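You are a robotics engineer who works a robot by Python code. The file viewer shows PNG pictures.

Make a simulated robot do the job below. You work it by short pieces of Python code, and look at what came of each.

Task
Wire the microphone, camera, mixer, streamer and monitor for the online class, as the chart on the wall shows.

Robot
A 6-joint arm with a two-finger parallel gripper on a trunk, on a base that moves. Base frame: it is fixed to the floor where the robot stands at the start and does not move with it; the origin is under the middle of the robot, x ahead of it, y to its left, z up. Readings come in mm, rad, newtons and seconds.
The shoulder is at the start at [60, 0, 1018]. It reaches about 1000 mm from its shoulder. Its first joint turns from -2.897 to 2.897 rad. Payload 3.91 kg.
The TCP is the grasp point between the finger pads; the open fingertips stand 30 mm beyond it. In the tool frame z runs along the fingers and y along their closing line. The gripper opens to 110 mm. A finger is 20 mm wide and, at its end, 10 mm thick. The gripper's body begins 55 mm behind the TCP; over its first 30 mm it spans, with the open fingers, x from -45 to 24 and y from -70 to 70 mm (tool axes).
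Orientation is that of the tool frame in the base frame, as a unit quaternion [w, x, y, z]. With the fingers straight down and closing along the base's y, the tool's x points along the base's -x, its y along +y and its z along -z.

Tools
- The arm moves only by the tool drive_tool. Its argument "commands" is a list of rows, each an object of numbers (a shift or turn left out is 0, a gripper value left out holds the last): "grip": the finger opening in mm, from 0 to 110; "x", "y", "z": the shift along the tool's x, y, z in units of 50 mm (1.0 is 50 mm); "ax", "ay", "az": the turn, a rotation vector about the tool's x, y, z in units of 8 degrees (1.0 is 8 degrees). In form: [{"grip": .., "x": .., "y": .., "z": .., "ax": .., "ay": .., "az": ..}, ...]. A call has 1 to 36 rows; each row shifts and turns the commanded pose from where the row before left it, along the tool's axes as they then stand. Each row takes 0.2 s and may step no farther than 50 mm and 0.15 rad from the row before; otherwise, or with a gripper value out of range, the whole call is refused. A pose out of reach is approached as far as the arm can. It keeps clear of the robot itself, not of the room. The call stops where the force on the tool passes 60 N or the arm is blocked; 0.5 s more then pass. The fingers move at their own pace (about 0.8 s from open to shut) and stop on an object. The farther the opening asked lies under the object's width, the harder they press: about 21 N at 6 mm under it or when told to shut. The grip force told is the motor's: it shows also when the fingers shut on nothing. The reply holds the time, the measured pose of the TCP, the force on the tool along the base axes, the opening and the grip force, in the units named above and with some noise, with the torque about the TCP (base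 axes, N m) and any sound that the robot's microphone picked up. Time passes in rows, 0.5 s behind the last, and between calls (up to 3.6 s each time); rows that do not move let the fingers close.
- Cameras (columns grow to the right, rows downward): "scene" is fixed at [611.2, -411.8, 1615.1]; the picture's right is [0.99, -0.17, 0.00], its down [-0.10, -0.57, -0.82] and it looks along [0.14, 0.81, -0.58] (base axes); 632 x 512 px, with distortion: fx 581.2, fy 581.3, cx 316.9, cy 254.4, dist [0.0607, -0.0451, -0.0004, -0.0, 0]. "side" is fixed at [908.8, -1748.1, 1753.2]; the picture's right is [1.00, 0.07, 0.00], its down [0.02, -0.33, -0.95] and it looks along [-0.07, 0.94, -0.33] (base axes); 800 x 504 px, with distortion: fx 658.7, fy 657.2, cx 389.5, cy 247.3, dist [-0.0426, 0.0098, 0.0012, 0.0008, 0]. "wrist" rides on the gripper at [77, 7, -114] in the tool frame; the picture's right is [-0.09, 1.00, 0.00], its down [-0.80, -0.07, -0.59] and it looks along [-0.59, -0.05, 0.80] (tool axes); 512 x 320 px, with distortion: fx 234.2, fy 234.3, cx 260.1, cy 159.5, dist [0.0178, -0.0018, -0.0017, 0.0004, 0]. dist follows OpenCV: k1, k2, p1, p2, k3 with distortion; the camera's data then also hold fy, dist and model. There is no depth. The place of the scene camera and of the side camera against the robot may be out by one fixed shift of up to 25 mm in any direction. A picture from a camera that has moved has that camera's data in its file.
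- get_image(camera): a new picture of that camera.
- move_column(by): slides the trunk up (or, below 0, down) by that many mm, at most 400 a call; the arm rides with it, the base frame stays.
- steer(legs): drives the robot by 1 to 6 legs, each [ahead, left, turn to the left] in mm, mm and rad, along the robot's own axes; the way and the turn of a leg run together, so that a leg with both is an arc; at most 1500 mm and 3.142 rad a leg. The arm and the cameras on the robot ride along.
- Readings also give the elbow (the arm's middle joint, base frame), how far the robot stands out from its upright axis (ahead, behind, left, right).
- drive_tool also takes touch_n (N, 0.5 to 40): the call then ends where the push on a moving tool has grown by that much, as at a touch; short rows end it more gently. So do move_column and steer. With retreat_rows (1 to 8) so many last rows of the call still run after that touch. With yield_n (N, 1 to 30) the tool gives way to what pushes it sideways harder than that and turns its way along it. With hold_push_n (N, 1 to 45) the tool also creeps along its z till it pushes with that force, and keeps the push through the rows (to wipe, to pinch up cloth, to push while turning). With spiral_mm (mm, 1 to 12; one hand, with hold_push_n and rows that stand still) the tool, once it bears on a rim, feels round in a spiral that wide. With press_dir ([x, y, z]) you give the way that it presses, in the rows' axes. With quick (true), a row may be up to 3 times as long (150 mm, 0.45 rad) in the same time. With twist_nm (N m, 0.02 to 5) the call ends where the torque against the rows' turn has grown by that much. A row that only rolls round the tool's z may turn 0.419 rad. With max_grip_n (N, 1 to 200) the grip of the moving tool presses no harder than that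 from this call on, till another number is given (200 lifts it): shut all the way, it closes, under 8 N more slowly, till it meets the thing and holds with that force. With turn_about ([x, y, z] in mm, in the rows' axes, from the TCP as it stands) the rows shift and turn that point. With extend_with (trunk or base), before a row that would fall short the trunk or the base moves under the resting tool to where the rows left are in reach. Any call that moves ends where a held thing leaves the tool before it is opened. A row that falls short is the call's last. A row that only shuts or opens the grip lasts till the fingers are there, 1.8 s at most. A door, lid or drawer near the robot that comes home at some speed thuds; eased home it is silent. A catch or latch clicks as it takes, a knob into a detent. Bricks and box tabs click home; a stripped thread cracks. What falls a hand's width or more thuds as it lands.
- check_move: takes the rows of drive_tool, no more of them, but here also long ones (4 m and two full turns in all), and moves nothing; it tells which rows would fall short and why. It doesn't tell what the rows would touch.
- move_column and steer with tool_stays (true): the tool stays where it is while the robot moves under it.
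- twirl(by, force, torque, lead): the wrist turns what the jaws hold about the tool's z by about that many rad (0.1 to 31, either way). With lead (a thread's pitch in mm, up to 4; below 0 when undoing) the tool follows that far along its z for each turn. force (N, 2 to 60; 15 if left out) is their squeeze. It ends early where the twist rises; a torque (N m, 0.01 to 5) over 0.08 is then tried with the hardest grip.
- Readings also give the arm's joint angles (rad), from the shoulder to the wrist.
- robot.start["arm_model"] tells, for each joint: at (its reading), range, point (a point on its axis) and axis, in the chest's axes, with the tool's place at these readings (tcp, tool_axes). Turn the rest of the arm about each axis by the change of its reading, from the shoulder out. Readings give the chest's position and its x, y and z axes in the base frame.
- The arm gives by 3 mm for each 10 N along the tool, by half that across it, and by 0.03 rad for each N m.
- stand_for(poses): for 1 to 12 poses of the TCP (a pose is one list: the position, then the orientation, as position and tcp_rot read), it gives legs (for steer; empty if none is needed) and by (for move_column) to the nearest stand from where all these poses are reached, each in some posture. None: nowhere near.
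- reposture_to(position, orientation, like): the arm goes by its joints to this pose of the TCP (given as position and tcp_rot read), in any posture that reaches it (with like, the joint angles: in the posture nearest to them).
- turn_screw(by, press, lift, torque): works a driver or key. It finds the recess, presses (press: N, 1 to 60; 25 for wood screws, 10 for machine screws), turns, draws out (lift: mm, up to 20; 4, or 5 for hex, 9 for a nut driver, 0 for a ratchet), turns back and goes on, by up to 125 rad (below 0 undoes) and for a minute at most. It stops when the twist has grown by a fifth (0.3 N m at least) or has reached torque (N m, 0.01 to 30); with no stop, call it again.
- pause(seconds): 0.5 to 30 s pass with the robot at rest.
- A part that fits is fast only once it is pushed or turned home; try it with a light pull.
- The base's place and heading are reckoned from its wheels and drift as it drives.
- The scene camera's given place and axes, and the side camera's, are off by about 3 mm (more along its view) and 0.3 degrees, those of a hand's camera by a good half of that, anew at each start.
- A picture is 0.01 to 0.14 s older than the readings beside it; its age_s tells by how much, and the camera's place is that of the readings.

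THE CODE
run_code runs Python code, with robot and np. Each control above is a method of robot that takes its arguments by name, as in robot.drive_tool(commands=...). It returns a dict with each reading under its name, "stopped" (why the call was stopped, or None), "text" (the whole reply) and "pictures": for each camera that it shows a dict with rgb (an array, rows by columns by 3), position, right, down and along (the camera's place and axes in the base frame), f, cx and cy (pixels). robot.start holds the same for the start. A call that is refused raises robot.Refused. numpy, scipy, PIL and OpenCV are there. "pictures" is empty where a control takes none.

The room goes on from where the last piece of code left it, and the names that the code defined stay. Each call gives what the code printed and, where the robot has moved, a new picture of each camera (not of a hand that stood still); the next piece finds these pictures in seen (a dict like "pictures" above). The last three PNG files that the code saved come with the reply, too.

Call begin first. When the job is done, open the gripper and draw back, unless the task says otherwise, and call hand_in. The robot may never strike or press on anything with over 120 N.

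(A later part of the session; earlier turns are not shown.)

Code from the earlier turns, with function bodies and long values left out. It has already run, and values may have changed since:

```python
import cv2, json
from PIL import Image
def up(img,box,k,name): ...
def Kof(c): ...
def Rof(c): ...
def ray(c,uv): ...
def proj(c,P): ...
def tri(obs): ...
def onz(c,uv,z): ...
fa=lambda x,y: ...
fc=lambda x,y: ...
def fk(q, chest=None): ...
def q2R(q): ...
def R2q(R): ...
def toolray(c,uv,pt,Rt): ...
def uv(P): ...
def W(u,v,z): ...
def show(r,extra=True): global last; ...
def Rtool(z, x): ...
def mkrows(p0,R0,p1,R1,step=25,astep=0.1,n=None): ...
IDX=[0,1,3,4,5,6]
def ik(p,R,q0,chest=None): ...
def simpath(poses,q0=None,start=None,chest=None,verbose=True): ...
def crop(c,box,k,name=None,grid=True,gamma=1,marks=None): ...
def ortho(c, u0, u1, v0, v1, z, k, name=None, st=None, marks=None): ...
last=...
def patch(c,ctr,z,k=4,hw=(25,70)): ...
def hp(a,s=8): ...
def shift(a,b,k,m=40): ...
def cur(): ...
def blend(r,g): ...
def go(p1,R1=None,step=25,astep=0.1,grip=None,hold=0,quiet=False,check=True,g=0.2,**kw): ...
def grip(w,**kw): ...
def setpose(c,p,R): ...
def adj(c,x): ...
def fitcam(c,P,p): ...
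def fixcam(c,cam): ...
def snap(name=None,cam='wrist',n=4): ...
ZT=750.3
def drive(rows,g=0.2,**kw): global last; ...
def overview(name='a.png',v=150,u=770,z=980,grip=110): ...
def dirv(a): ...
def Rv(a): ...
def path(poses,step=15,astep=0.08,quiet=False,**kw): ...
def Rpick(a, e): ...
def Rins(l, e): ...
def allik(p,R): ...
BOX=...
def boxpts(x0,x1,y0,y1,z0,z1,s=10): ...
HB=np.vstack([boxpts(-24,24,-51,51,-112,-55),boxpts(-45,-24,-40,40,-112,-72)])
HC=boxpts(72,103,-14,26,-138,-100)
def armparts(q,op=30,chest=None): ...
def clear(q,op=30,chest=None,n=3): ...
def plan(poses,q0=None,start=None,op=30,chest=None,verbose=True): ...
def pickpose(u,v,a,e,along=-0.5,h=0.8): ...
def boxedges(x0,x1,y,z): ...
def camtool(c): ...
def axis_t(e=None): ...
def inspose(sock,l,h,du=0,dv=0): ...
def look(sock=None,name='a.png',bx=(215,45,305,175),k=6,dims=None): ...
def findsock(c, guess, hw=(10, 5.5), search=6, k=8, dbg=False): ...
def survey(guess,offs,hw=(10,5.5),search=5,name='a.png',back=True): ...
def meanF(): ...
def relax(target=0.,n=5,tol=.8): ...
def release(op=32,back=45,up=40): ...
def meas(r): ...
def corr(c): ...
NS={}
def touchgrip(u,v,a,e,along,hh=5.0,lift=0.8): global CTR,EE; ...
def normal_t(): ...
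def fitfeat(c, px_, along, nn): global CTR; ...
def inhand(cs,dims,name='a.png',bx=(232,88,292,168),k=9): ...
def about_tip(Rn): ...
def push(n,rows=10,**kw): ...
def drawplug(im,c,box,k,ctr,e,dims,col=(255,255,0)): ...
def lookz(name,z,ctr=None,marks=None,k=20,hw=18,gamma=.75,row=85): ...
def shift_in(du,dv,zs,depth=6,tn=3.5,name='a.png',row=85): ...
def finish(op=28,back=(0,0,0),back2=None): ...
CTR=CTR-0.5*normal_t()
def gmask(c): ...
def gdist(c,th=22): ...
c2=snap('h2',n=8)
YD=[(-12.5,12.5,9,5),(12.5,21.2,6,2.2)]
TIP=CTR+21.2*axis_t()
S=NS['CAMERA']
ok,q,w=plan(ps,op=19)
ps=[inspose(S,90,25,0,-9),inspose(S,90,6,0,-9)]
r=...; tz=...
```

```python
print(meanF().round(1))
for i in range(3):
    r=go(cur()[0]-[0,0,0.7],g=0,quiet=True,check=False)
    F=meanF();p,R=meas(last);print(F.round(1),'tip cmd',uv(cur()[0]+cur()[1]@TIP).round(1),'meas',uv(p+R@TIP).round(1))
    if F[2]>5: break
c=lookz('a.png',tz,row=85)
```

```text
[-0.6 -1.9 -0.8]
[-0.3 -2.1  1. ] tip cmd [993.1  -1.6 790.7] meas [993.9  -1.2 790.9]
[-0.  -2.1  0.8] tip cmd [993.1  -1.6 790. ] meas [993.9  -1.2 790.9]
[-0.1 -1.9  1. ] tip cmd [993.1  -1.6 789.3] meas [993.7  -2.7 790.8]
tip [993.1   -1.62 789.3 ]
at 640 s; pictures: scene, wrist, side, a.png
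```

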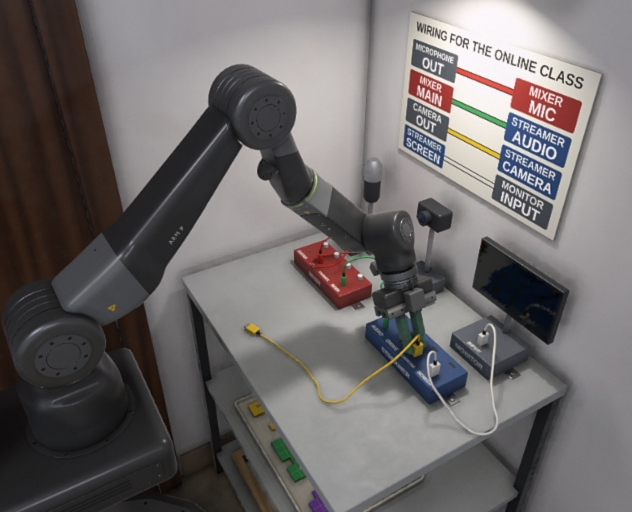

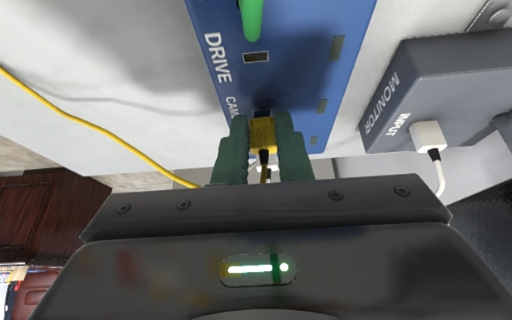

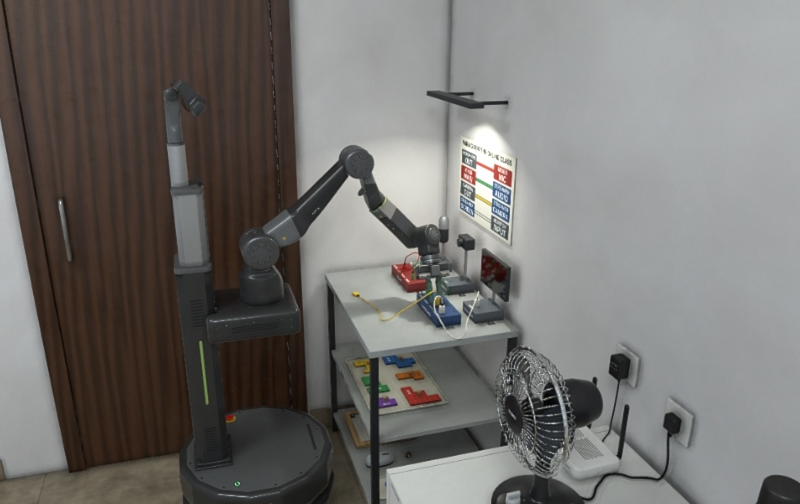

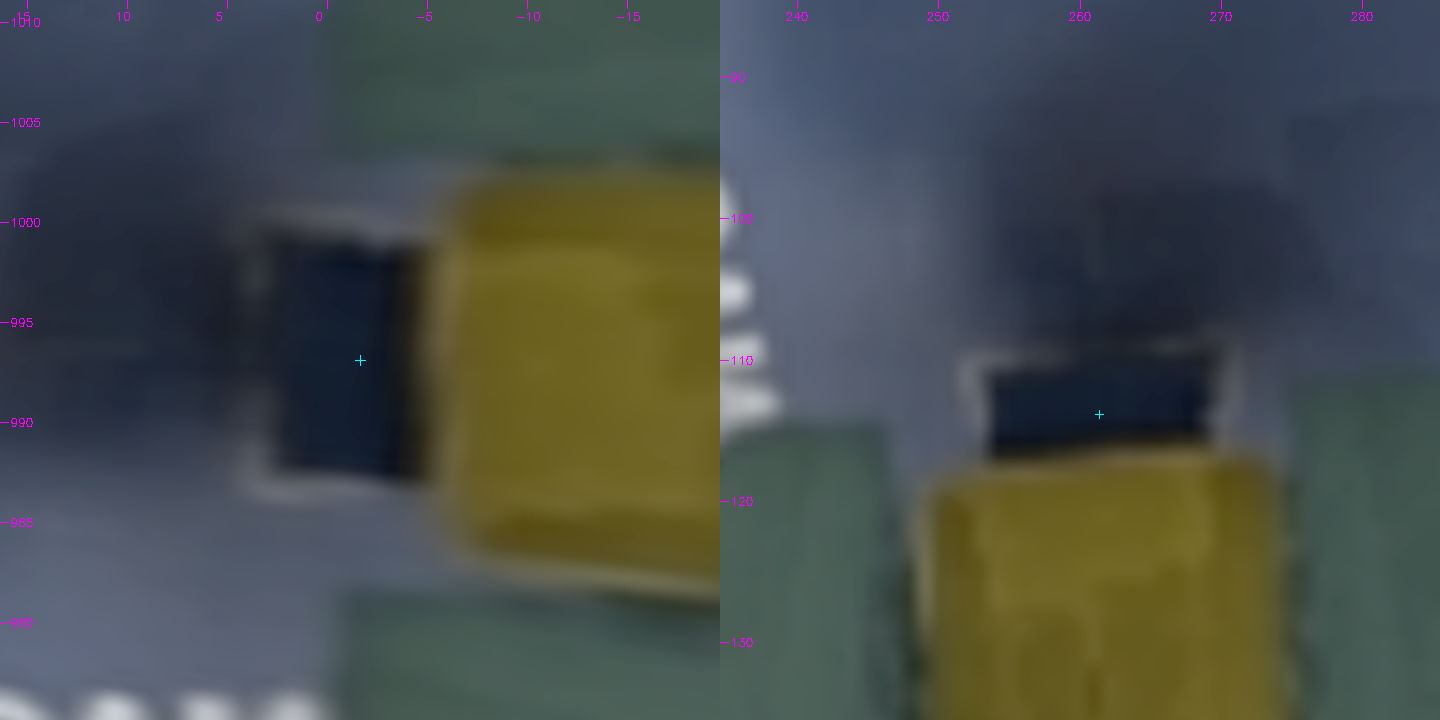

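```python
r=push(7,10)
c=lookz('a.png',tz,row=85)
```

```text
t 642.3 stopped: None uvz [995.1  16.2 829.7] F [ 0.1 -1.   7. ] M [-0.19 -0.04 -0.03] open 18.0 gf 21.1
   tip [995.3  -2.3 788.2] meanF [0.48, -1.99, 4.84] | 
tip [995.3   -2.33 788.2 ]
at 642 s; pictures: scene, wrist, side, a.png
```

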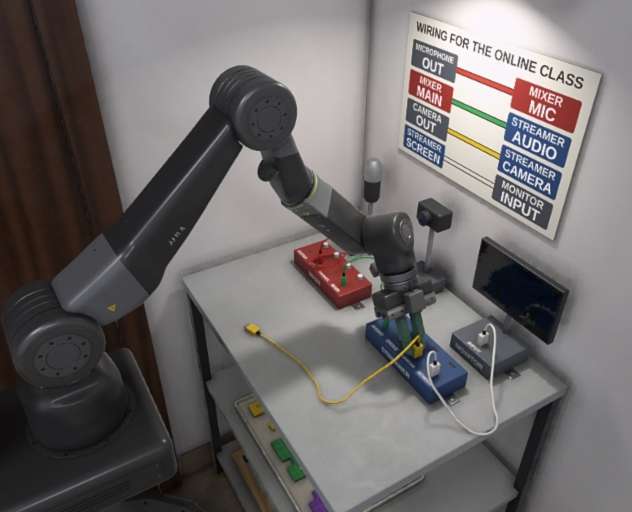

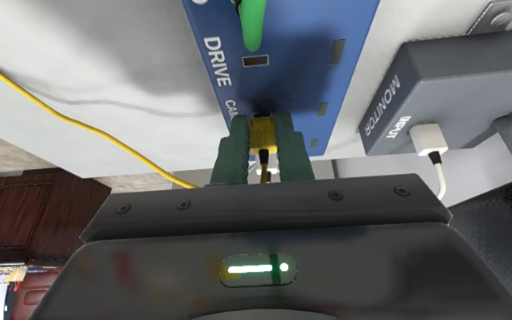

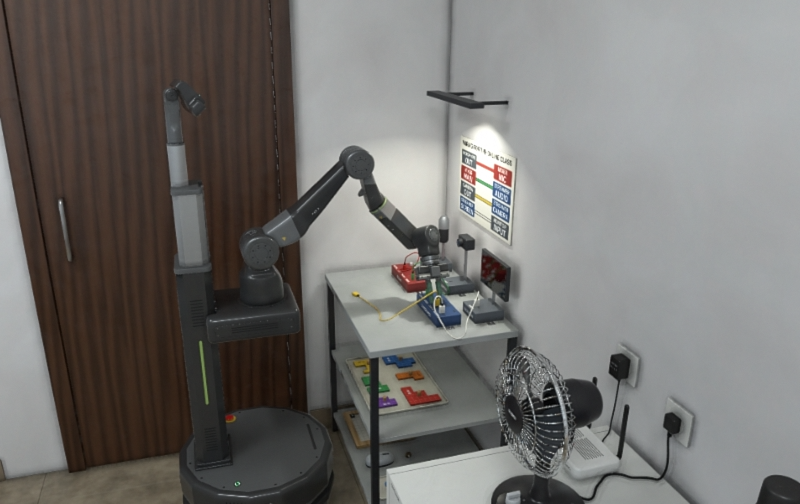

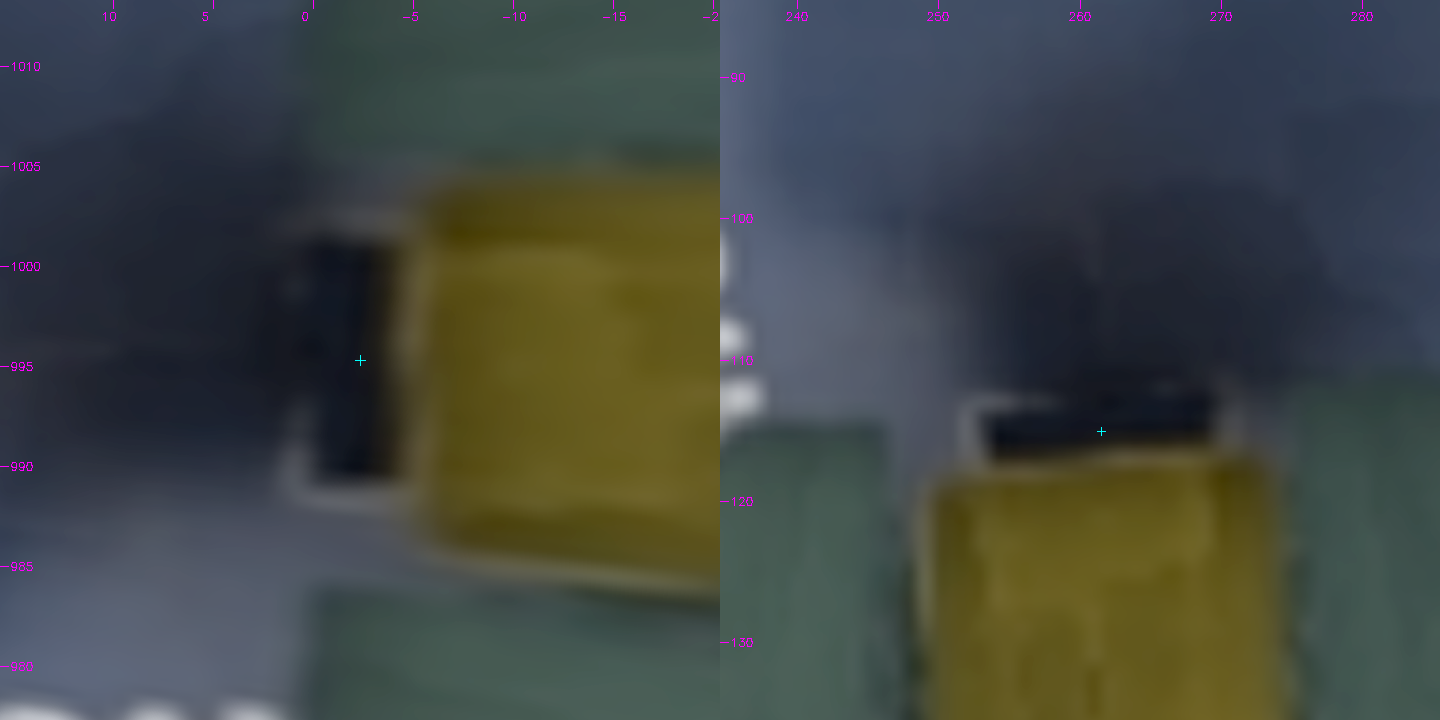

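```python
r=push(12,12)
c=lookz('a.png',tz,row=85)
```

```text
t 645.1 stopped: None uvz [994.7  16.6 824.1] F [-0.6 -0.7 10.7] M [-0.23  0.07  0.01] open 18.0 gf 20.7
   >> heard: snap
   tip [994.7  -2.  782.7] meanF [0.46, -1.33, 9.49] | heard: snap
tip [994.71  -2.03 782.67]
at 645 s; pictures: scene, wrist, side, a.png
```

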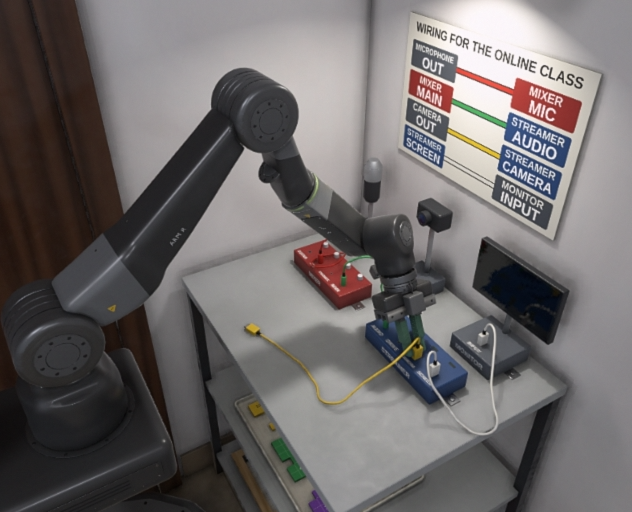

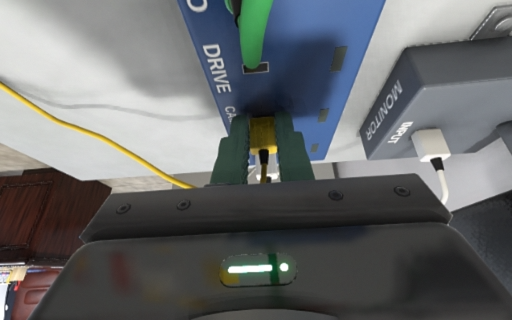

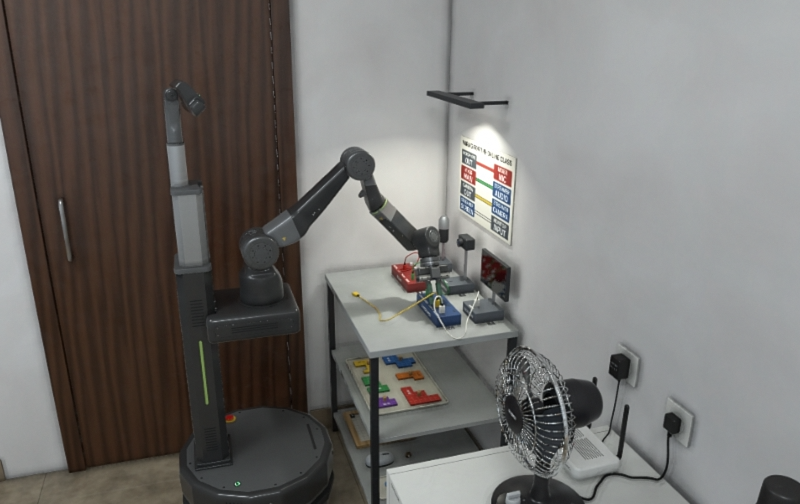

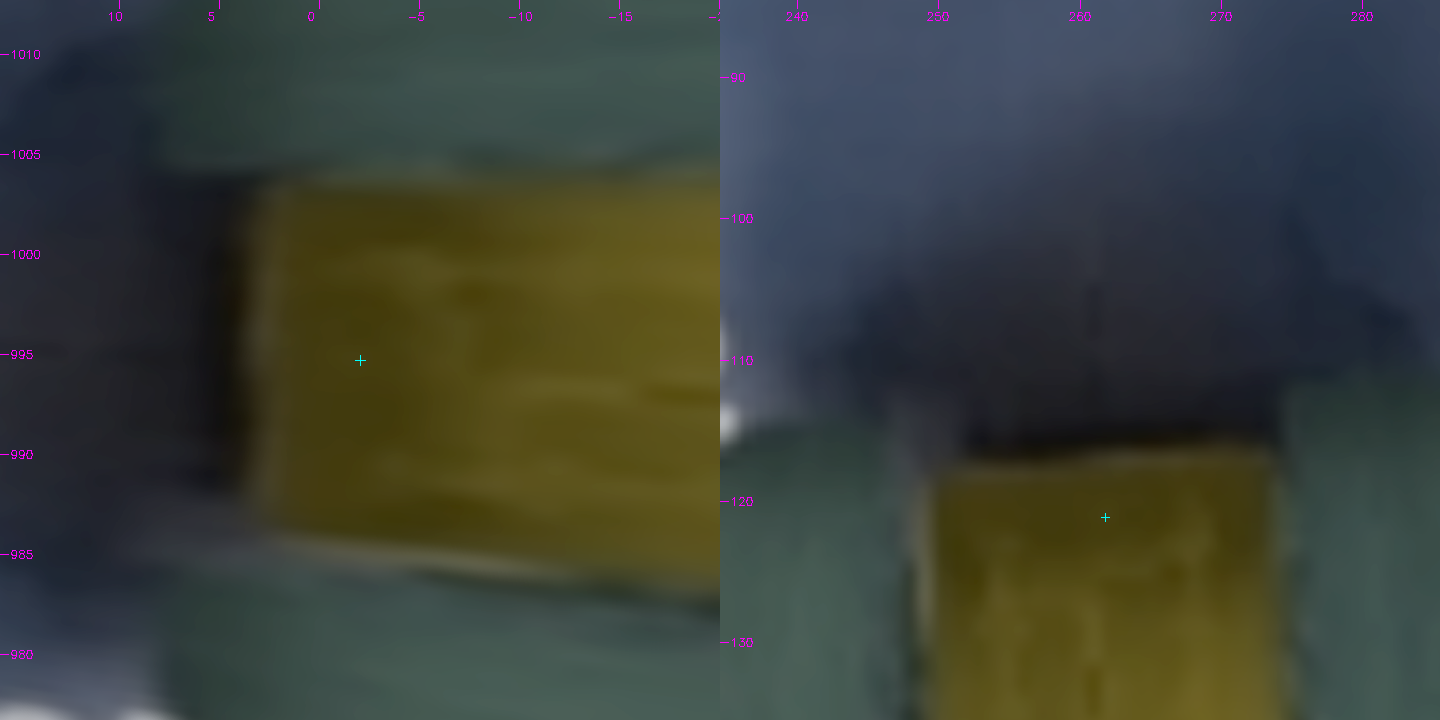

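```python
c=finish(32,(0,18,42),(-5,40,120))
BOX['yplug1']=(984,1004,-8,4,791,830)
cs=snap('sc',cam='scene',n=4);crop(cs,(225,290,485,430),5,'a.png');
```

```text
F [ 0.1 -1.1 10.2] z 824.1
   F [-0.1 -2.7  5.8] z 824.1
   F [-0.7  0.2  3. ] z 824.2
   F [ 2.   0.9 -0.3] z 824.2
   F [ 2.5  2.  -1.4] z 824.3
   F [ 2.4  1.  -0.8] z 824.3
   F [ 2.   1.4 -1. ] z 824.3
   F [ 1.2 -0.2 -3.6] z 824.3
   F [-0.  -1.5  2. ]
   F [-0.1 -2.2  2.7] z 824.2
   F [-2.5 -0.7  2.7] z 824.2
t 655.5 stopped: None uvz [994.8  15.7 824. ] F [-0.2 -0.2 -0.1] M [-0.04 -0.01 -0.01] open 32.3 gf 0.1
  q [-0.07  0.97  1.35 -0.58  0.95  2.01] jump 0.04 marg 0.98 err 0.0 min (48, 'fingers', 'streamer') end [(53, 'fingers', 'gplug1'), (69, 'fingers', 'streamer')]
  q [-0.12  0.84  1.32 -0.52  1.1   1.95] jump 0.04 marg 0.91 err 0.0 min (61, 'fingers', 'gplug1') end [(107, 'fingers', 'gplug1'), (114, 'fingers', 'wplug1')]
(np.True_, 48)
t 660.9 stopped: None uvz [988.7  55.1 944.8] F [-0.   0.4  0.1] M [ 0.04  0.01 -0.03] open 32.3 gf 0.1
   z [ 0.    -0.449 -0.894] x [-0.003  0.894 -0.449] q [-0.12  0.83  0.    1.33 -0.52  1.1   1.96]
at 661 s; pictures: scene, wrist, side, a.png
```

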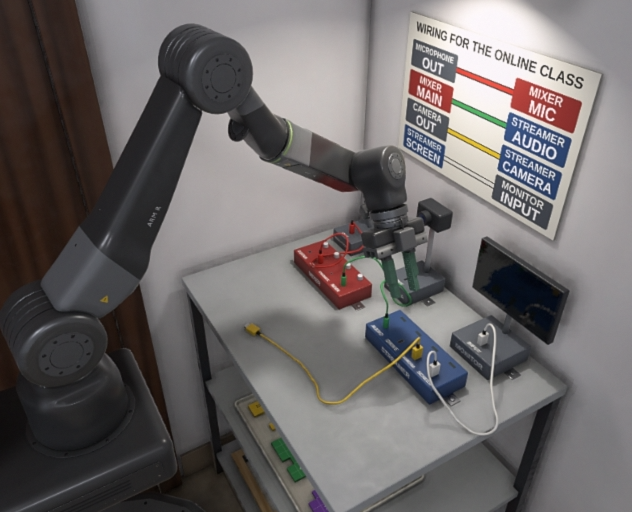

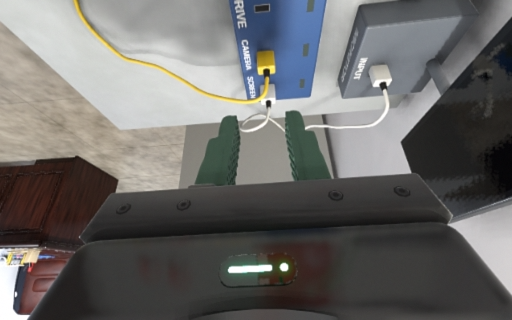

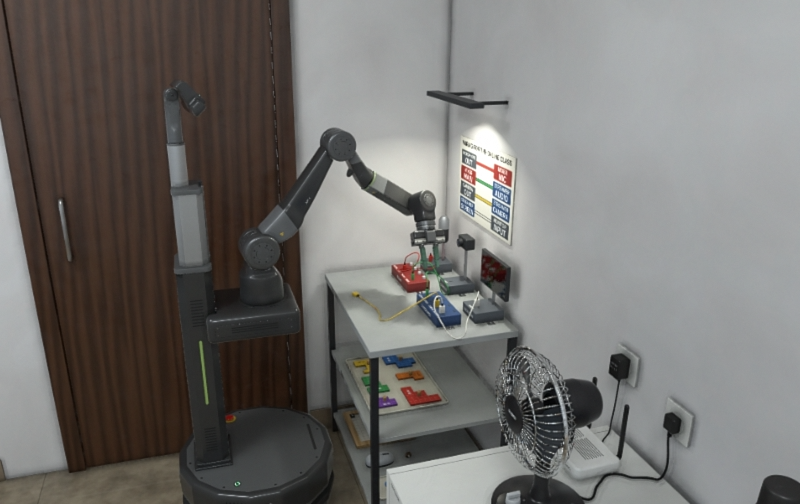

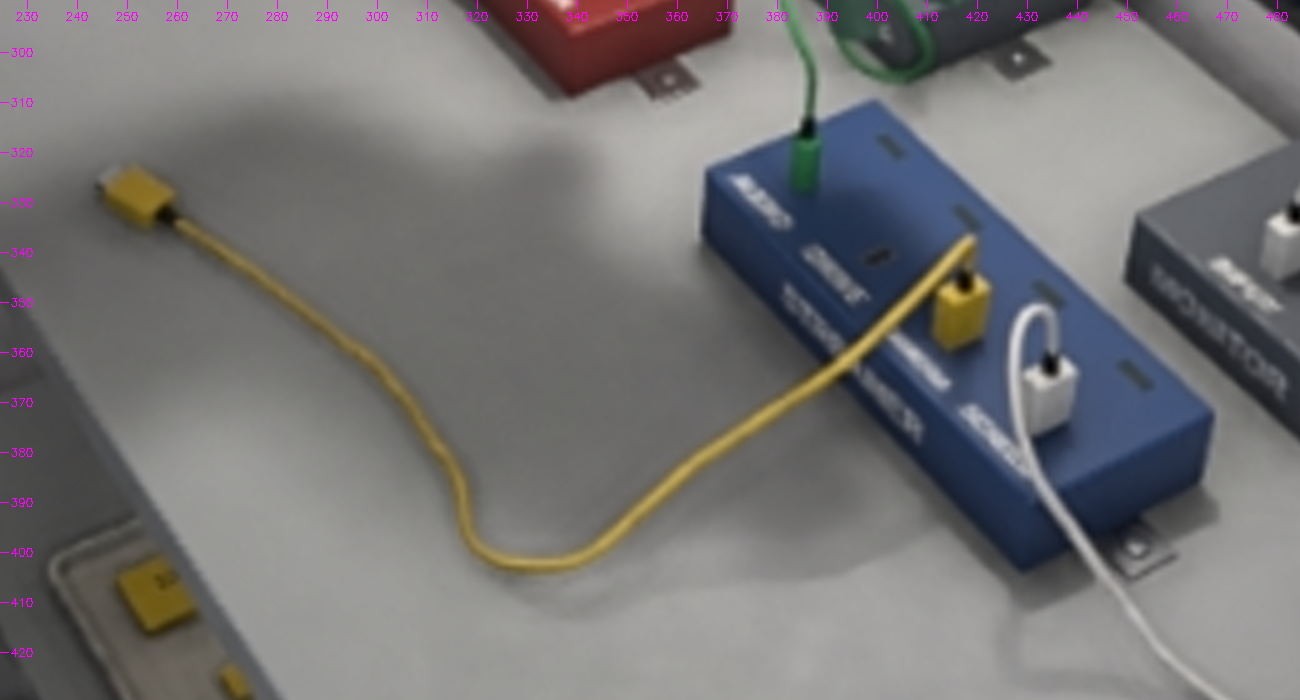

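```python
P=uv(onz(cs,(252,328.5),ZT+7));P2=uv(onz(cs,(262,335),ZT+5));a=np.degrees(np.arctan2(*(P-P2)[[1,0]]));print(P,a)
ps=[(W(900,150,945),Rv(-90)),(W(P[0],P[1]+8,900),Rv(a-180)),(W(P[0],P[1]+8,835),Rv(a-180))]
ok,q,w=plan(ps,op=70);print(ok,w)
if ok and w>15:
    go(cur()[0],grip=70,hold=1,quiet=True)
    path(ps,step=22,astep=.11)
    cY=snap('y1',n=6)
    ortho(cY,P[0]-40,P[0]+40,P[1]-45,P[1]+45,ZT+9.5,11,'a.png',marks=[P])
S=NS['COUT']
for l in (90,-90):
  for e_ in (27,33,40,48):
    EE=e_;TIP=np.array([-10,0,30.])+4.2*normal_t()+20*axis_t()
    pz=inspose(S,l,-9)
    ps=[(W(950,200,950),Rv(l-180)),inspose(S,l,90,-90,0),inspose(S,l,30,-40,0),pz]
    if l==-90: ps=[(W(900,200,950),Rv(0))]+ps
    ok,q,w=plan(ps,op=19,verbose=False);print(l,e_,ok,w,q[IDX].round(2),clear(q,32,None,4))
```

```text
[769.93  264.509 757.3  ] 111.08660001991659
  q [-0.16  0.63  1.53  0.    0.97  1.73] jump 0.09 marg 0.93 err 0.0 min (105, 'fingers', 'gplug1') end [(120, 'fingers', 'gplug1'), (146, 'fingers', 'gplug2')]
  q [-0.53  0.55  1.89  0.    0.71  1.73] jump 0.06 marg 0.77 err 0.0 min (126, 'fingers', 'gplug1') end [(137, 'wrist', 'wallleft'), (142, 'camera', 'wallleft')]
  q [-0.53  0.71  1.91  0.    0.52  1.73] jump 0.06 marg 0.74 err 0.0 min (85, 'fingers', 'table') end [(85, 'fingers', 'table'), (137, 'wrist', 'wallleft')]
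True 85
t 666.0 stopped: None uvz [772.3 275.6 834. ] F [0.3 0.6 0.2] M [-0.01 -0.01 -0.02] open 70.1 gf 0.0
   z [ 0.001 -0.007 -1.   ] x [-0.356  0.935 -0.007] q [-0.54  0.71  0.    1.91 -0.01  0.52  1.76]
90 27 True 0 [-0.32  1.36  0.59 -0.45  1.38  2.02] [(0, 'hand', 'camhead'), (4, 'hand', 'camlens'), (7, 'hand', 'campole'), (15, 'fingers', 'campole')]
90 33 True 0 [-0.35  1.39  0.56 -0.54  1.43  2.06] [(0, 'hand', 'camhead'), (14, 'hand', 'camlens'), (15, 'fingers', 'campole'), (15, 'hand', 'campole')]
90 40 True 5 [-0.37  1.44  0.52 -0.64  1.49  2.09] [(5, 'hand', 'camhead'), (7, 'wrist', 'mic'), (8, 'camera', 'rplug2'), (14, 'camera', 'mic')]
90 48 True -6 [-0.39  1.51  0.46 -0.76  1.57  2.12] [(-6, 'wrist', 'mic'), (-1, 'flange', 'mic'), (0, 'camera', 'rplug2'), (15, 'fingers', 'cambase')]
-90 27 True 0 [-0.02  1.28  0.59  0.49  1.3  -1.7 ] [(0, 'hand', 'camhead'), (6, 'hand', 'camlens'), (7, 'hand', 'campole'), (15, 'fingers', 'campole')]
-90 33 True 0 [ 0.02  1.3   0.57  0.6   1.33 -1.75] [(0, 'hand', 'camhead'), (11, 'wrist', 'screen'), (14, 'flange', 'screen'), (15, 'fingers', 'campole')]
-90 40 True 6 [ 0.05  1.33  0.54  0.71  1.38 -1.81] [(6, 'wrist', 'screen'), (7, 'hand', 'camhead'), (10, 'flange', 'screen'), (16, 'fingers', 'campole')]
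-90 48 True -4 [ 0.09  1.37  0.51  0.84  1.44 -1.86] [(-4, 'wrist', 'screen'), (4, 'forearm', 'screen'), (10, 'flange', 'screen'), (15, 'fingers', 'cambase')]
at 666 s; pictures: scene, wrist, side, a.png
```

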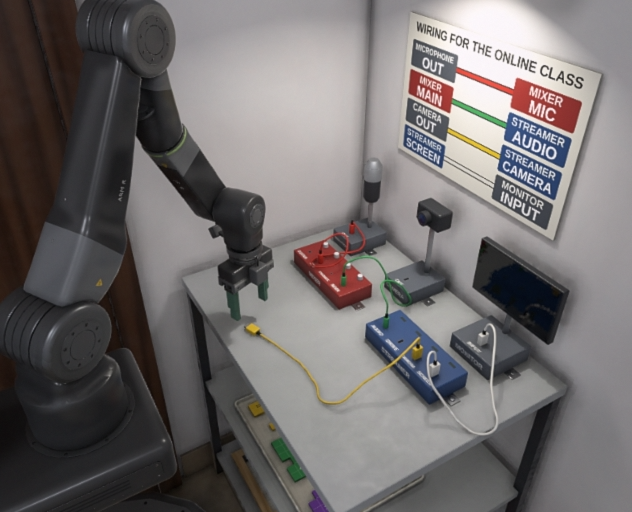

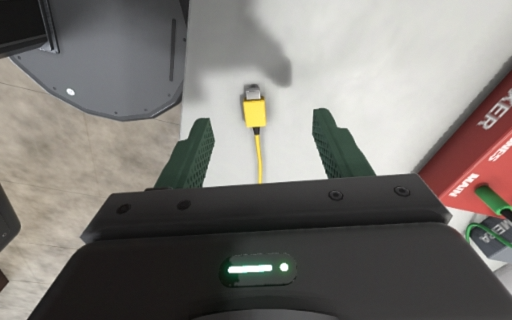

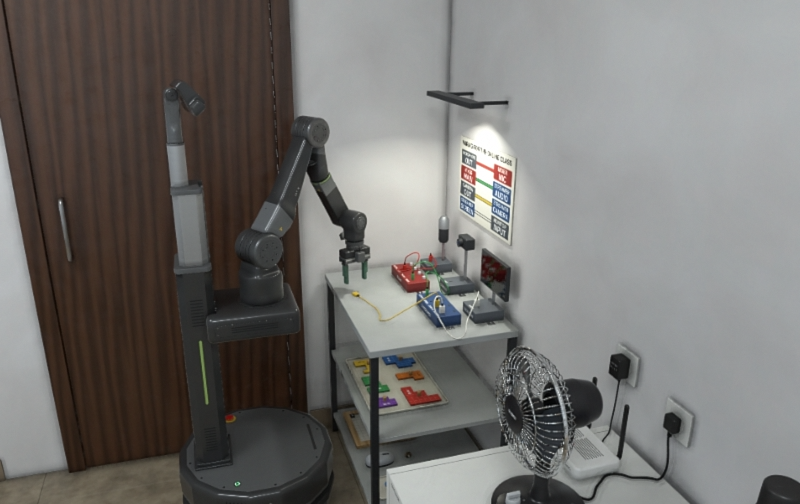

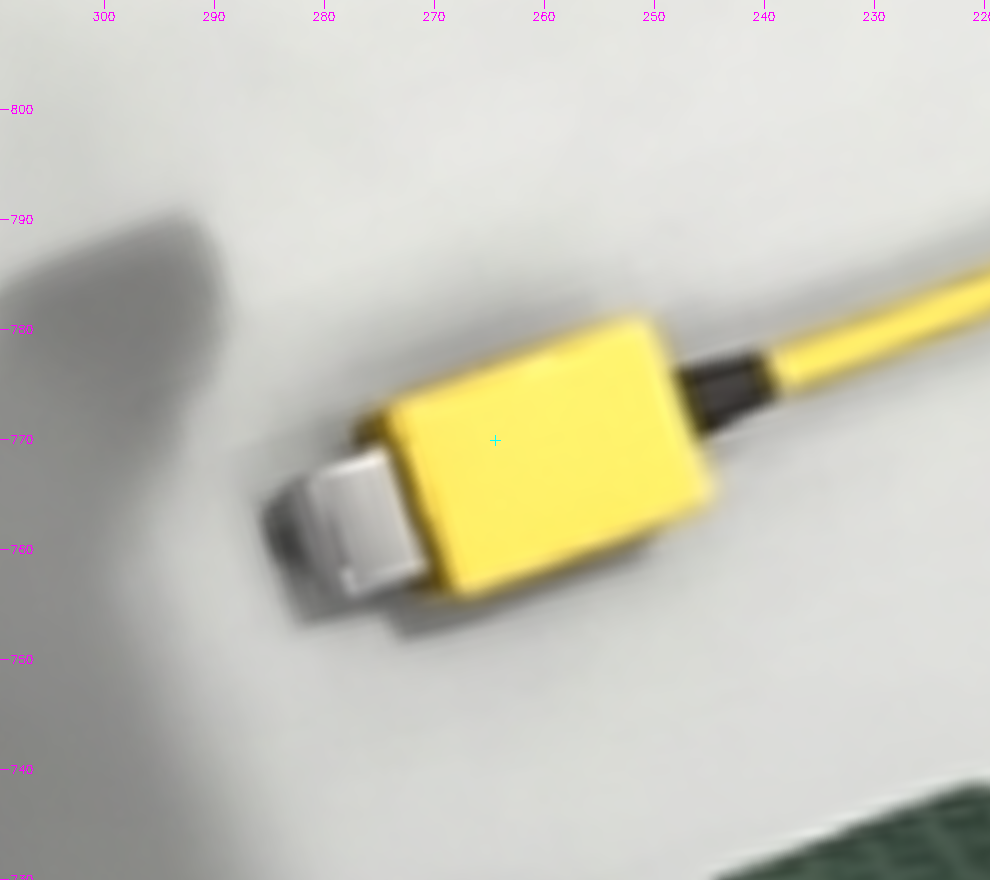

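```python
print(HB.min(0),HB.max(0),HC.min(0),HC.max(0))
for z in sorted(set(HB[:,2].round()))[::2]:
    m=HB[:,2].round()==z;print(z,HB[m].min(0)[:2],HB[m].max(0)[:2])
FL=np.diag([-1,-1,1.])
qs=np.array(last['joint angles'])
def evalp(l,e_,flip,h,op=19):
    global EE,TIP
    EE=e_;TIP=np.array([-10,0,30.])+4.2*normal_t()+20*axis_t()
    p,R=inspose(S,l,h)
    if flip: R=R@FL
    sols=allik(p,R)
    return [(q[IDX].round(2),clear(q,op,None,4)) for q in sols]
for l in (90,-90):
  for e_ in (35,40,44):
    for flip in (0,1):
      for s in evalp(l,e_,flip,3): print(l,e_,flip,*s)
```

```text
[ -45.  -51. -112.] [ 24.  51. -55.] [  72.  -14. -138.] [ 103.   26. -100.]
-112.0 [-45. -51.] [24. 51.]
-101.0 [-24. -51.] [24. 51.]
-89.0 [-24. -51.] [24. 51.]
-78.0 [-24. -51.] [24. 51.]
-66.0 [-24. -51.] [24. 51.]
90 35 0 [-0.21  1.36  0.42  2.55 -1.52 -1.29] [(0, 'hand', 'camhead'), (11, 'hand', 'camlens'), (16, 'wrist', 'mic'), (17, 'camera', 'mic')]
90 35 0 [-0.35  1.39  0.55 -0.57  1.46  2.06] [(0, 'hand', 'camhead'), (11, 'hand', 'camlens'), (15, 'wrist', 'mic'), (17, 'camera', 'mic')]
90 35 1 [-0.21  1.36  0.42  2.55 -1.52  1.85] [(8, 'camera', 'camlens'), (10, 'hand', 'camhead'), (16, 'wrist', 'mic'), (21, 'camera', 'camhead')]
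90 35 1 [-0.35  1.39  0.55 -0.57  1.46 -1.08] [(8, 'camera', 'camlens'), (10, 'hand', 'camhead'), (15, 'wrist', 'mic'), (21, 'camera', 'camhead')]
90 40 0 [-0.23  1.39  0.38  2.47 -1.57 -1.27] [(0, 'hand', 'camhead'), (5, 'wrist', 'mic'), (12, 'camera', 'mic'), (15, 'flange', 'mic')]
90 40 0 [-0.37  1.43  0.52 -0.64  1.5   2.09] [(0, 'hand', 'camhead'), (7, 'wrist', 'mic'), (12, 'camera', 'mic'), (15, 'flange', 'mic')]
90 40 1 [-0.23  1.39  0.38  2.47 -1.57  1.87] [(5, 'wrist', 'mic'), (11, 'camera', 'camlens'), (15, 'flange', 'mic'), (19, 'hand', 'camhead')]
90 40 1 [-0.37  1.43  0.52 -0.64  1.5  -1.06] [(7, 'wrist', 'mic'), (11, 'camera', 'camlens'), (15, 'flange', 'mic'), (19, 'hand', 'camhead')]
90 44 0 [-0.25  1.41  0.34  2.4  -1.61 -1.26] [(-2, 'wrist', 'mic'), (5, 'hand', 'camhead'), (6, 'camera', 'rplug2'), (6, 'flange', 'mic')]
90 44 0 [-0.38  1.46  0.49 -0.7   1.54  2.1 ] [(1, 'wrist', 'mic'), (5, 'hand', 'camhead'), (6, 'camera', 'rplug2'), (6, 'flange', 'mic')]
90 44 1 [-0.25  1.41  0.34  2.4  -1.61  1.88] [(-2, 'wrist', 'mic'), (6, 'flange', 'mic'), (15, 'camera', 'camlens'), (21, 'camera', 'camhead')]
90 44 1 [-0.38  1.46  0.49 -0.7   1.54 -1.04] [(1, 'wrist', 'mic'), (6, 'flange', 'mic'), (15, 'camera', 'camlens'), (21, 'camera', 'camhead')]
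-90 35 0 [ 0.17  1.32  0.72 -2.51 -1.29  1.16] [(0, 'hand', 'camhead'), (13, 'hand', 'camlens'), (14, 'flange', 'screen'), (16, 'wrist', 'screen')]
-90 35 0 [ 0.03  1.29  0.57  0.63  1.36 -1.76] [(0, 'hand', 'camhead'), (13, 'hand', 'camlens'), (14, 'flange', 'screen'), (14, 'wrist', 'screen')]
-90 35 1 [ 0.17  1.32  0.72 -2.51 -1.29 -1.99] [(4, 'camera', 'camlens'), (9, 'camera', 'camhead'), (12, 'hand', 'camhead'), (14, 'flange', 'screen')]
-90 35 1 [0.03 1.29 0.57 0.63 1.36 1.38] [(4, 'camera', 'camlens'), (9, 'camera', 'camhead'), (12, 'hand', 'camhead'), (14, 'flange', 'screen')]
-90 40 0 [ 0.19  1.34  0.72 -2.43 -1.32  1.11] [(1, 'hand', 'camhead'), (8, 'wrist', 'screen'), (10, 'flange', 'screen'), (22, 'fingers', 'campole')]
-90 40 0 [ 0.05  1.31  0.55  0.71  1.39 -1.8 ] [(1, 'hand', 'camhead'), (10, 'flange', 'screen'), (10, 'wrist', 'screen'), (22, 'fingers', 'campole')]
-90 40 1 [ 0.19  1.34  0.72 -2.43 -1.32 -2.03] [(8, 'wrist', 'screen'), (9, 'camera', 'camhead'), (9, 'camera', 'camlens'), (10, 'flange', 'screen')]
-90 40 1 [0.05 1.31 0.55 0.71 1.39 1.34] [(9, 'camera', 'camhead'), (9, 'camera', 'camlens'), (10, 'flange', 'screen'), (10, 'wrist', 'screen')]
-90 44 0 [ 0.2   1.37  0.71 -2.37 -1.34  1.07] [(2, 'wrist', 'screen'), (8, 'hand', 'camhead'), (10, 'flange', 'screen'), (13, 'wrist', 'wplug2')]
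-90 44 0 [ 0.07  1.33  0.53  0.78  1.42 -1.83] [(6, 'wrist', 'screen'), (8, 'hand', 'camhead'), (10, 'flange', 'screen'), (21, 'hand', 'screen')]
-90 44 1 [ 0.2   1.37  0.71 -2.37 -1.34 -2.07] [(2, 'wrist', 'screen'), (9, 'camera', 'camhead'), (10, 'flange', 'screen'), (12, 'hand', 'screen')]
-90 44 1 [0.07 1.33 0.53 0.78 1.42 1.32] [(6, 'wrist', 'screen'), (9, 'camera', 'camhead'), (10, 'flange', 'screen'), (12, 'hand', 'screen')]
at 666 s; pictures: none, as the robot has not moved
```

```python
Y1=(768.4,259.6,110.0)
cs=snap('sc',cam='scene',n=2);o=np.array(cs['position']);al=np.array(cs['along']);print(uv(o),uv(al))
pt=o+al*560+np.array([0,0,-90]);print(uv(pt))
# back of the hand (-x) toward the camera
xdir=al.copy();zdir=np.array(cs['down'])
Rb=Rtool(zdir,xdir)
ps=[(W(780,200,1000),Rv(-80)),(pt,Rb)]
ok,q,w=plan(ps,op=32);print(ok,w)
if ok and w>40:
    go(cur()[0],grip=20,hold=1,quiet=True)
    path(ps,step=30,astep=.1)
    cH=snap('hb',cam='scene',n=6);p,R=cur()
    pts=[p+R@np.array([x,y,z]) for x in (-45,-24) for y in (-51,-30,0,30,51) for z in (-55,-85,-112)]
    px=np.array(proj(cH,pts));m=px.mean(0)
    crop(cH,(m[0]-100,m[1]-110,m[0]+100,m[1]+110),5,'a.png',gamma=.55,marks=px[:15])
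```

```text
[ 423.625 -593.691 1600.627] [ 0.414  0.702 -0.579]
[ 655.469 -200.526 1186.174]
  q [-0.34  0.33  1.81  0.    1.    1.74] jump 0.06 marg 0.74 err 0.0 min (105, 'fingers', 'table') end [(203, 'wrist', 'wallleft'), (214, 'camera', 'wallleft')]
  q [ 0.54  0.1   1.71 -0.63  1.16  1.4 ] jump 0.05 marg 0.78 err 0.0 min (217, 'wrist', 'wallleft') end [(324, 'elbow', 'wallleft'), (388, 'forearm', 'wallleft')]
True 105
t 672.8 stopped: None uvz [ 652.8 -199.2 1186.3] F [-0.5 -0.4 -0.5] M [ 0.03  0.01 -0.01] open 19.8 gf 0.0
   z [-0.101 -0.566 -0.818] x [ 0.138  0.806 -0.575] q [ 0.54  0.1   0.    1.71 -0.62  1.16  1.4 ]
at 673 s; pictures: scene, wrist, side, a.png
```

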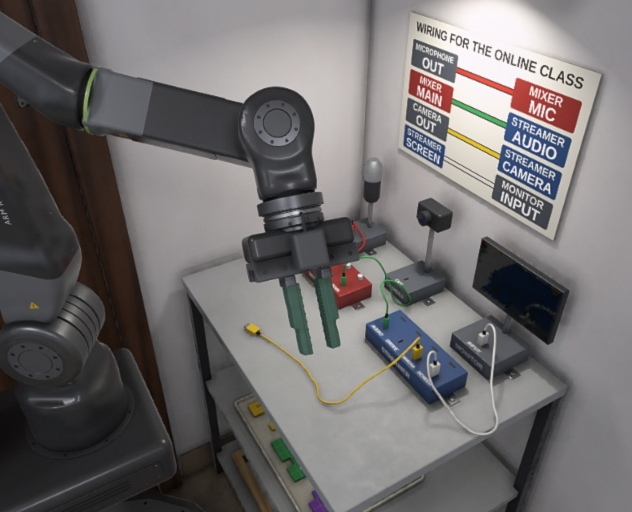

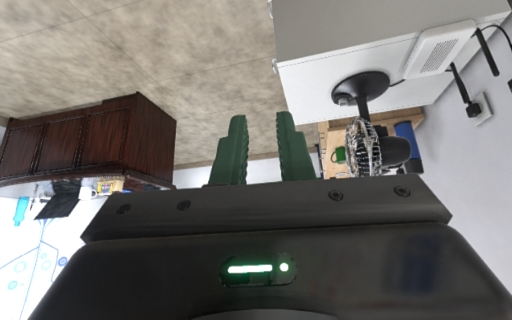

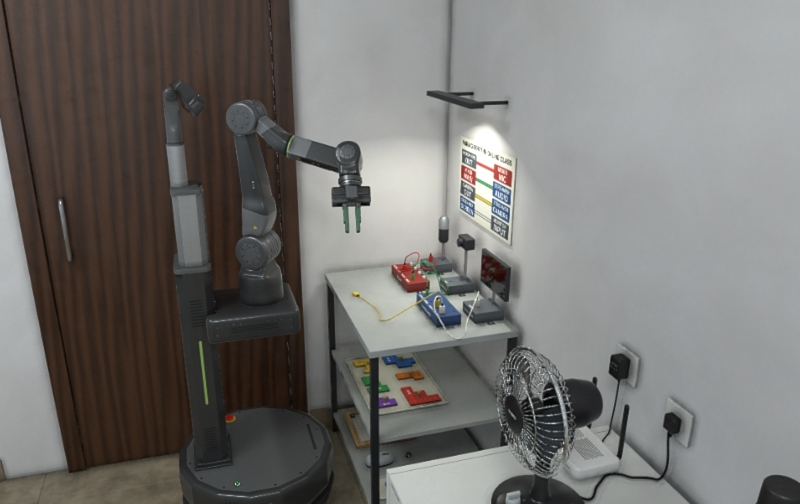

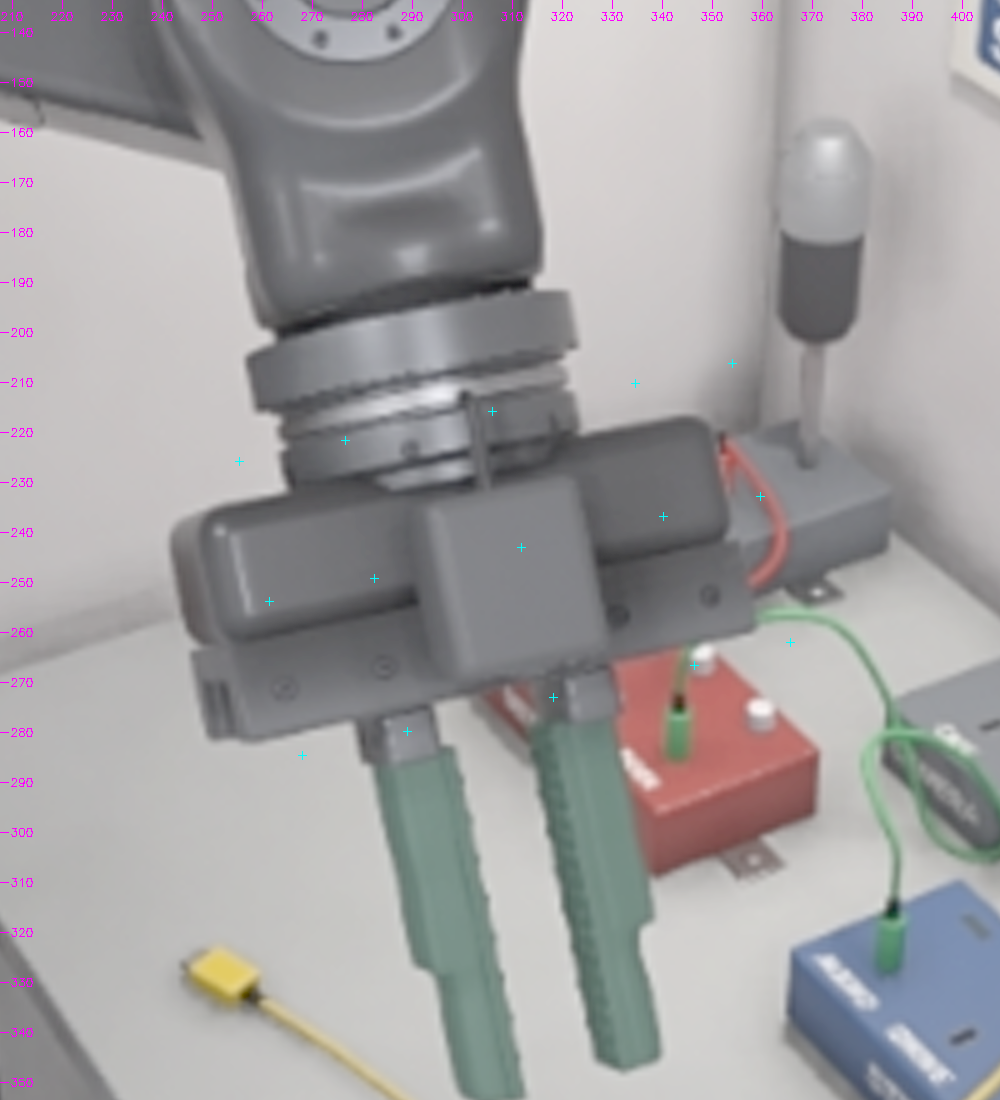

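```python
def dense(x0,x1,y0,y1,z0,z1,d=6):
    g=[np.linspace(a,b,int(np.ceil((b-a)/d))+1) for a,b in ((x0,x1),(y0,y1),(z0,z1))]
    P=np.stack(np.meshgrid(*g,indexing='ij'),-1).reshape(-1,3)
    m=(P[:,0]==x0)|(P[:,0]==x1)|(P[:,1]==y0)|(P[:,1]==y1)|(P[:,2]==z0)|(P[:,2]==z1)
    return P[m]
HB_old=HB
HB=np.vstack([dense(-24,24,-53,53,-105,-55),dense(-45,-24,-20,20,-112,-56)])
for l in (90,-90):
  for e_ in (30,34,37,40,43):
      for h in (4,):
        for s in evalp(l,e_,0,h):
            if abs(s[0][3])<1.5: print(l,e_,h,*s)
cd=snap('sd',cam='side',n=6)
Image.fromarray(np.hstack([crop(cH,(400,185,470,250),10,gamma=.6),crop(cd,(450,226,485,258.5),20,gamma=.6)])).save('a.png')
```

```text
90 30 4 [-0.34  1.36  0.56 -0.5   1.43  2.03] [(1, 'hand', 'camhead'), (2, 'hand', 'camlens'), (18, 'hand', 'campole'), (21, 'fingers', 'campole')]
90 34 4 [-0.35  1.39  0.54 -0.56  1.46  2.05] [(7, 'hand', 'camhead'), (9, 'hand', 'camlens'), (16, 'wrist', 'mic'), (19, 'camera', 'mic')]
90 37 4 [-0.36  1.41  0.53 -0.6   1.49  2.07] [(12, 'hand', 'camhead'), (12, 'wrist', 'mic'), (14, 'hand', 'camlens'), (15, 'camera', 'mic')]
90 40 4 [-0.37  1.43  0.51 -0.64  1.51  2.08] [(7, 'wrist', 'mic'), (12, 'camera', 'mic'), (15, 'flange', 'mic'), (15, 'hand', 'camhead')]
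90 43 4 [-0.38  1.45  0.49 -0.69  1.54  2.09] [(3, 'wrist', 'mic'), (8, 'flange', 'mic'), (9, 'camera', 'rplug2'), (11, 'camera', 'mic')]
-90 30 4 [-0.    1.27  0.58  0.54  1.33 -1.71] [(2, 'hand', 'camhead'), (4, 'hand', 'camlens'), (18, 'hand', 'campole'), (21, 'fingers', 'campole')]
-90 34 4 [ 0.02  1.28  0.57  0.61  1.35 -1.75] [(9, 'hand', 'camhead'), (11, 'hand', 'camlens'), (16, 'flange', 'screen'), (16, 'wrist', 'screen')]
-90 37 4 [ 0.03  1.3   0.55  0.66  1.37 -1.77] [(12, 'flange', 'screen'), (12, 'wrist', 'screen'), (14, 'hand', 'camhead'), (16, 'hand', 'camlens')]
-90 40 4 [ 0.05  1.31  0.54  0.71  1.39 -1.79] [(10, 'flange', 'screen'), (10, 'wrist', 'screen'), (15, 'hand', 'camhead'), (21, 'hand', 'camlens')]
-90 43 4 [ 0.06  1.32  0.53  0.76  1.41 -1.81] [(7, 'wrist', 'screen'), (10, 'flange', 'screen'), (15, 'hand', 'camhead'), (23, 'fingers', 'campole')]
Traceback (most recent call last):
  File "code116", line 14, in <module>
    Image.fromarray(np.hstack([crop(cH,(400,185,470,250),10,gamma=.6),crop(cd,(450,226,485,258.5),20,gamma=.6)])).save('a.png')
                    ~~~~~~~~~^^^^^^^^^^^^^^^^^^^^^^^^^^^^^^^^^^^^^^^^^^^^^^^^^^^^^^^^^^^^^^^^^^^^^^^^^^^^^^^^^^^
ValueError: all the input array dimensions except for the concatenation axis must match exactly, but along dimension 0, the array at index 0 has size 650 and the array at index 1 has size 640
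at 673 s; pictures: none, as the robot has not moved
```

```python
def drawbox(im,c,bx,k,B,col=(0,255,255)):
    C=[W(B[i],B[2+j],B[4+m]) for i in (0,1) for j in (0,1) for m in (0,1)]
    px=np.array(proj(c,C));q=[(int(k*(x-bx[0]+.5)),int(k*(y-bx[1]+.5))) for x,y in px]
    for i in range(8):
        for b in (1,2,4):
            if not i&b: cv2.line(im,q[i],q[i|b],col,1,cv2.LINE_AA)
    return im
b1=(350,150,470,250);b2=(425,208,485,258)
i1=crop(cH,b1,6,gamma=.6);i2=crop(cd,b2,12,gamma=.6)
for n in ('camhead','camlens','mic'): drawbox(i1,cH,b1,6,BOX[n]);drawbox(i2,cd,b2,12,BOX[n])
Image.fromarray(np.hstack([i1,i2])).save('a.png')
u,v,a=Y1;e=38
pp,Rp=pickpose(u,v,a,e,-0.5)
ps=[(W(760,150,1000),Rv(-75)),(pp+[0,0,90],Rpick(a,60)),(pp+[0,0,55],Rp),(pp+[0,0,12],Rp)]
ok,q,w=plan(ps,op=32);print(ok,w)
if ok and w>15:
    go(cur()[0],grip=32,hold=1,quiet=True)
    path(ps[:-1],step=25,astep=.11)
    path(ps[-1:],step=5,touch_n=3)
    c=snap('y1h',n=6);setpose(c,*cur())
    ortho(c,u-30,u+30,v-35,v+35,ZT+9.5,13,'b.png',marks=[(u,v)])
```

```text
q [-0.23  0.28  1.87 -0.    0.99  1.54] jump 0.05 marg 0.76 err 0.0 min (250, 'fingers', 'table') end [(250, 'fingers', 'table'), (251, 'wrist', 'wallleft')]
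  q [-0.16  0.7   1.75  0.66  0.92  0.9 ] jump 0.10 marg 0.79 err 0.0 min (112, 'fingers', 'table') end [(112, 'fingers', 'table'), (143, 'hand', 'table')]
  q [0.01 0.92 1.65 0.92 1.19 0.57] jump 0.10 marg 0.81 err 0.0 min (73, 'fingers', 'table') end [(73, 'fingers', 'table'), (81, 'hand', 'table')]
  q [0.01 1.03 1.62 0.94 1.15 0.5 ] jump 0.05 marg 0.84 err 0.0 min (30, 'fingers', 'table') end [(30, 'fingers', 'table'), (38, 'hand', 'table')]
True 30
t 680.4 stopped: None uvz [774.1 243.  830.7] F [ 0.4 -0.3 -0.6] M [0.01 0.01 0.01] open 31.7 gf 0.1
   z [-0.263  0.74  -0.619] x [-0.21   0.583  0.785] q [0.01 0.92 0.   1.66 0.92 1.18 0.56]
t 682.6 stopped: None uvz [773.9 243.3 786.6] F [ 0.3 -0.   0.5] M [-0.   -0.01  0.03] open 31.7 gf 0.0
   z [-0.271  0.74  -0.616] x [-0.211  0.579  0.788] q [0.02 1.03 0.   1.63 0.94 1.14 0.49]
at 683 s; pictures: scene, wrist, side, a.png, b.png
```

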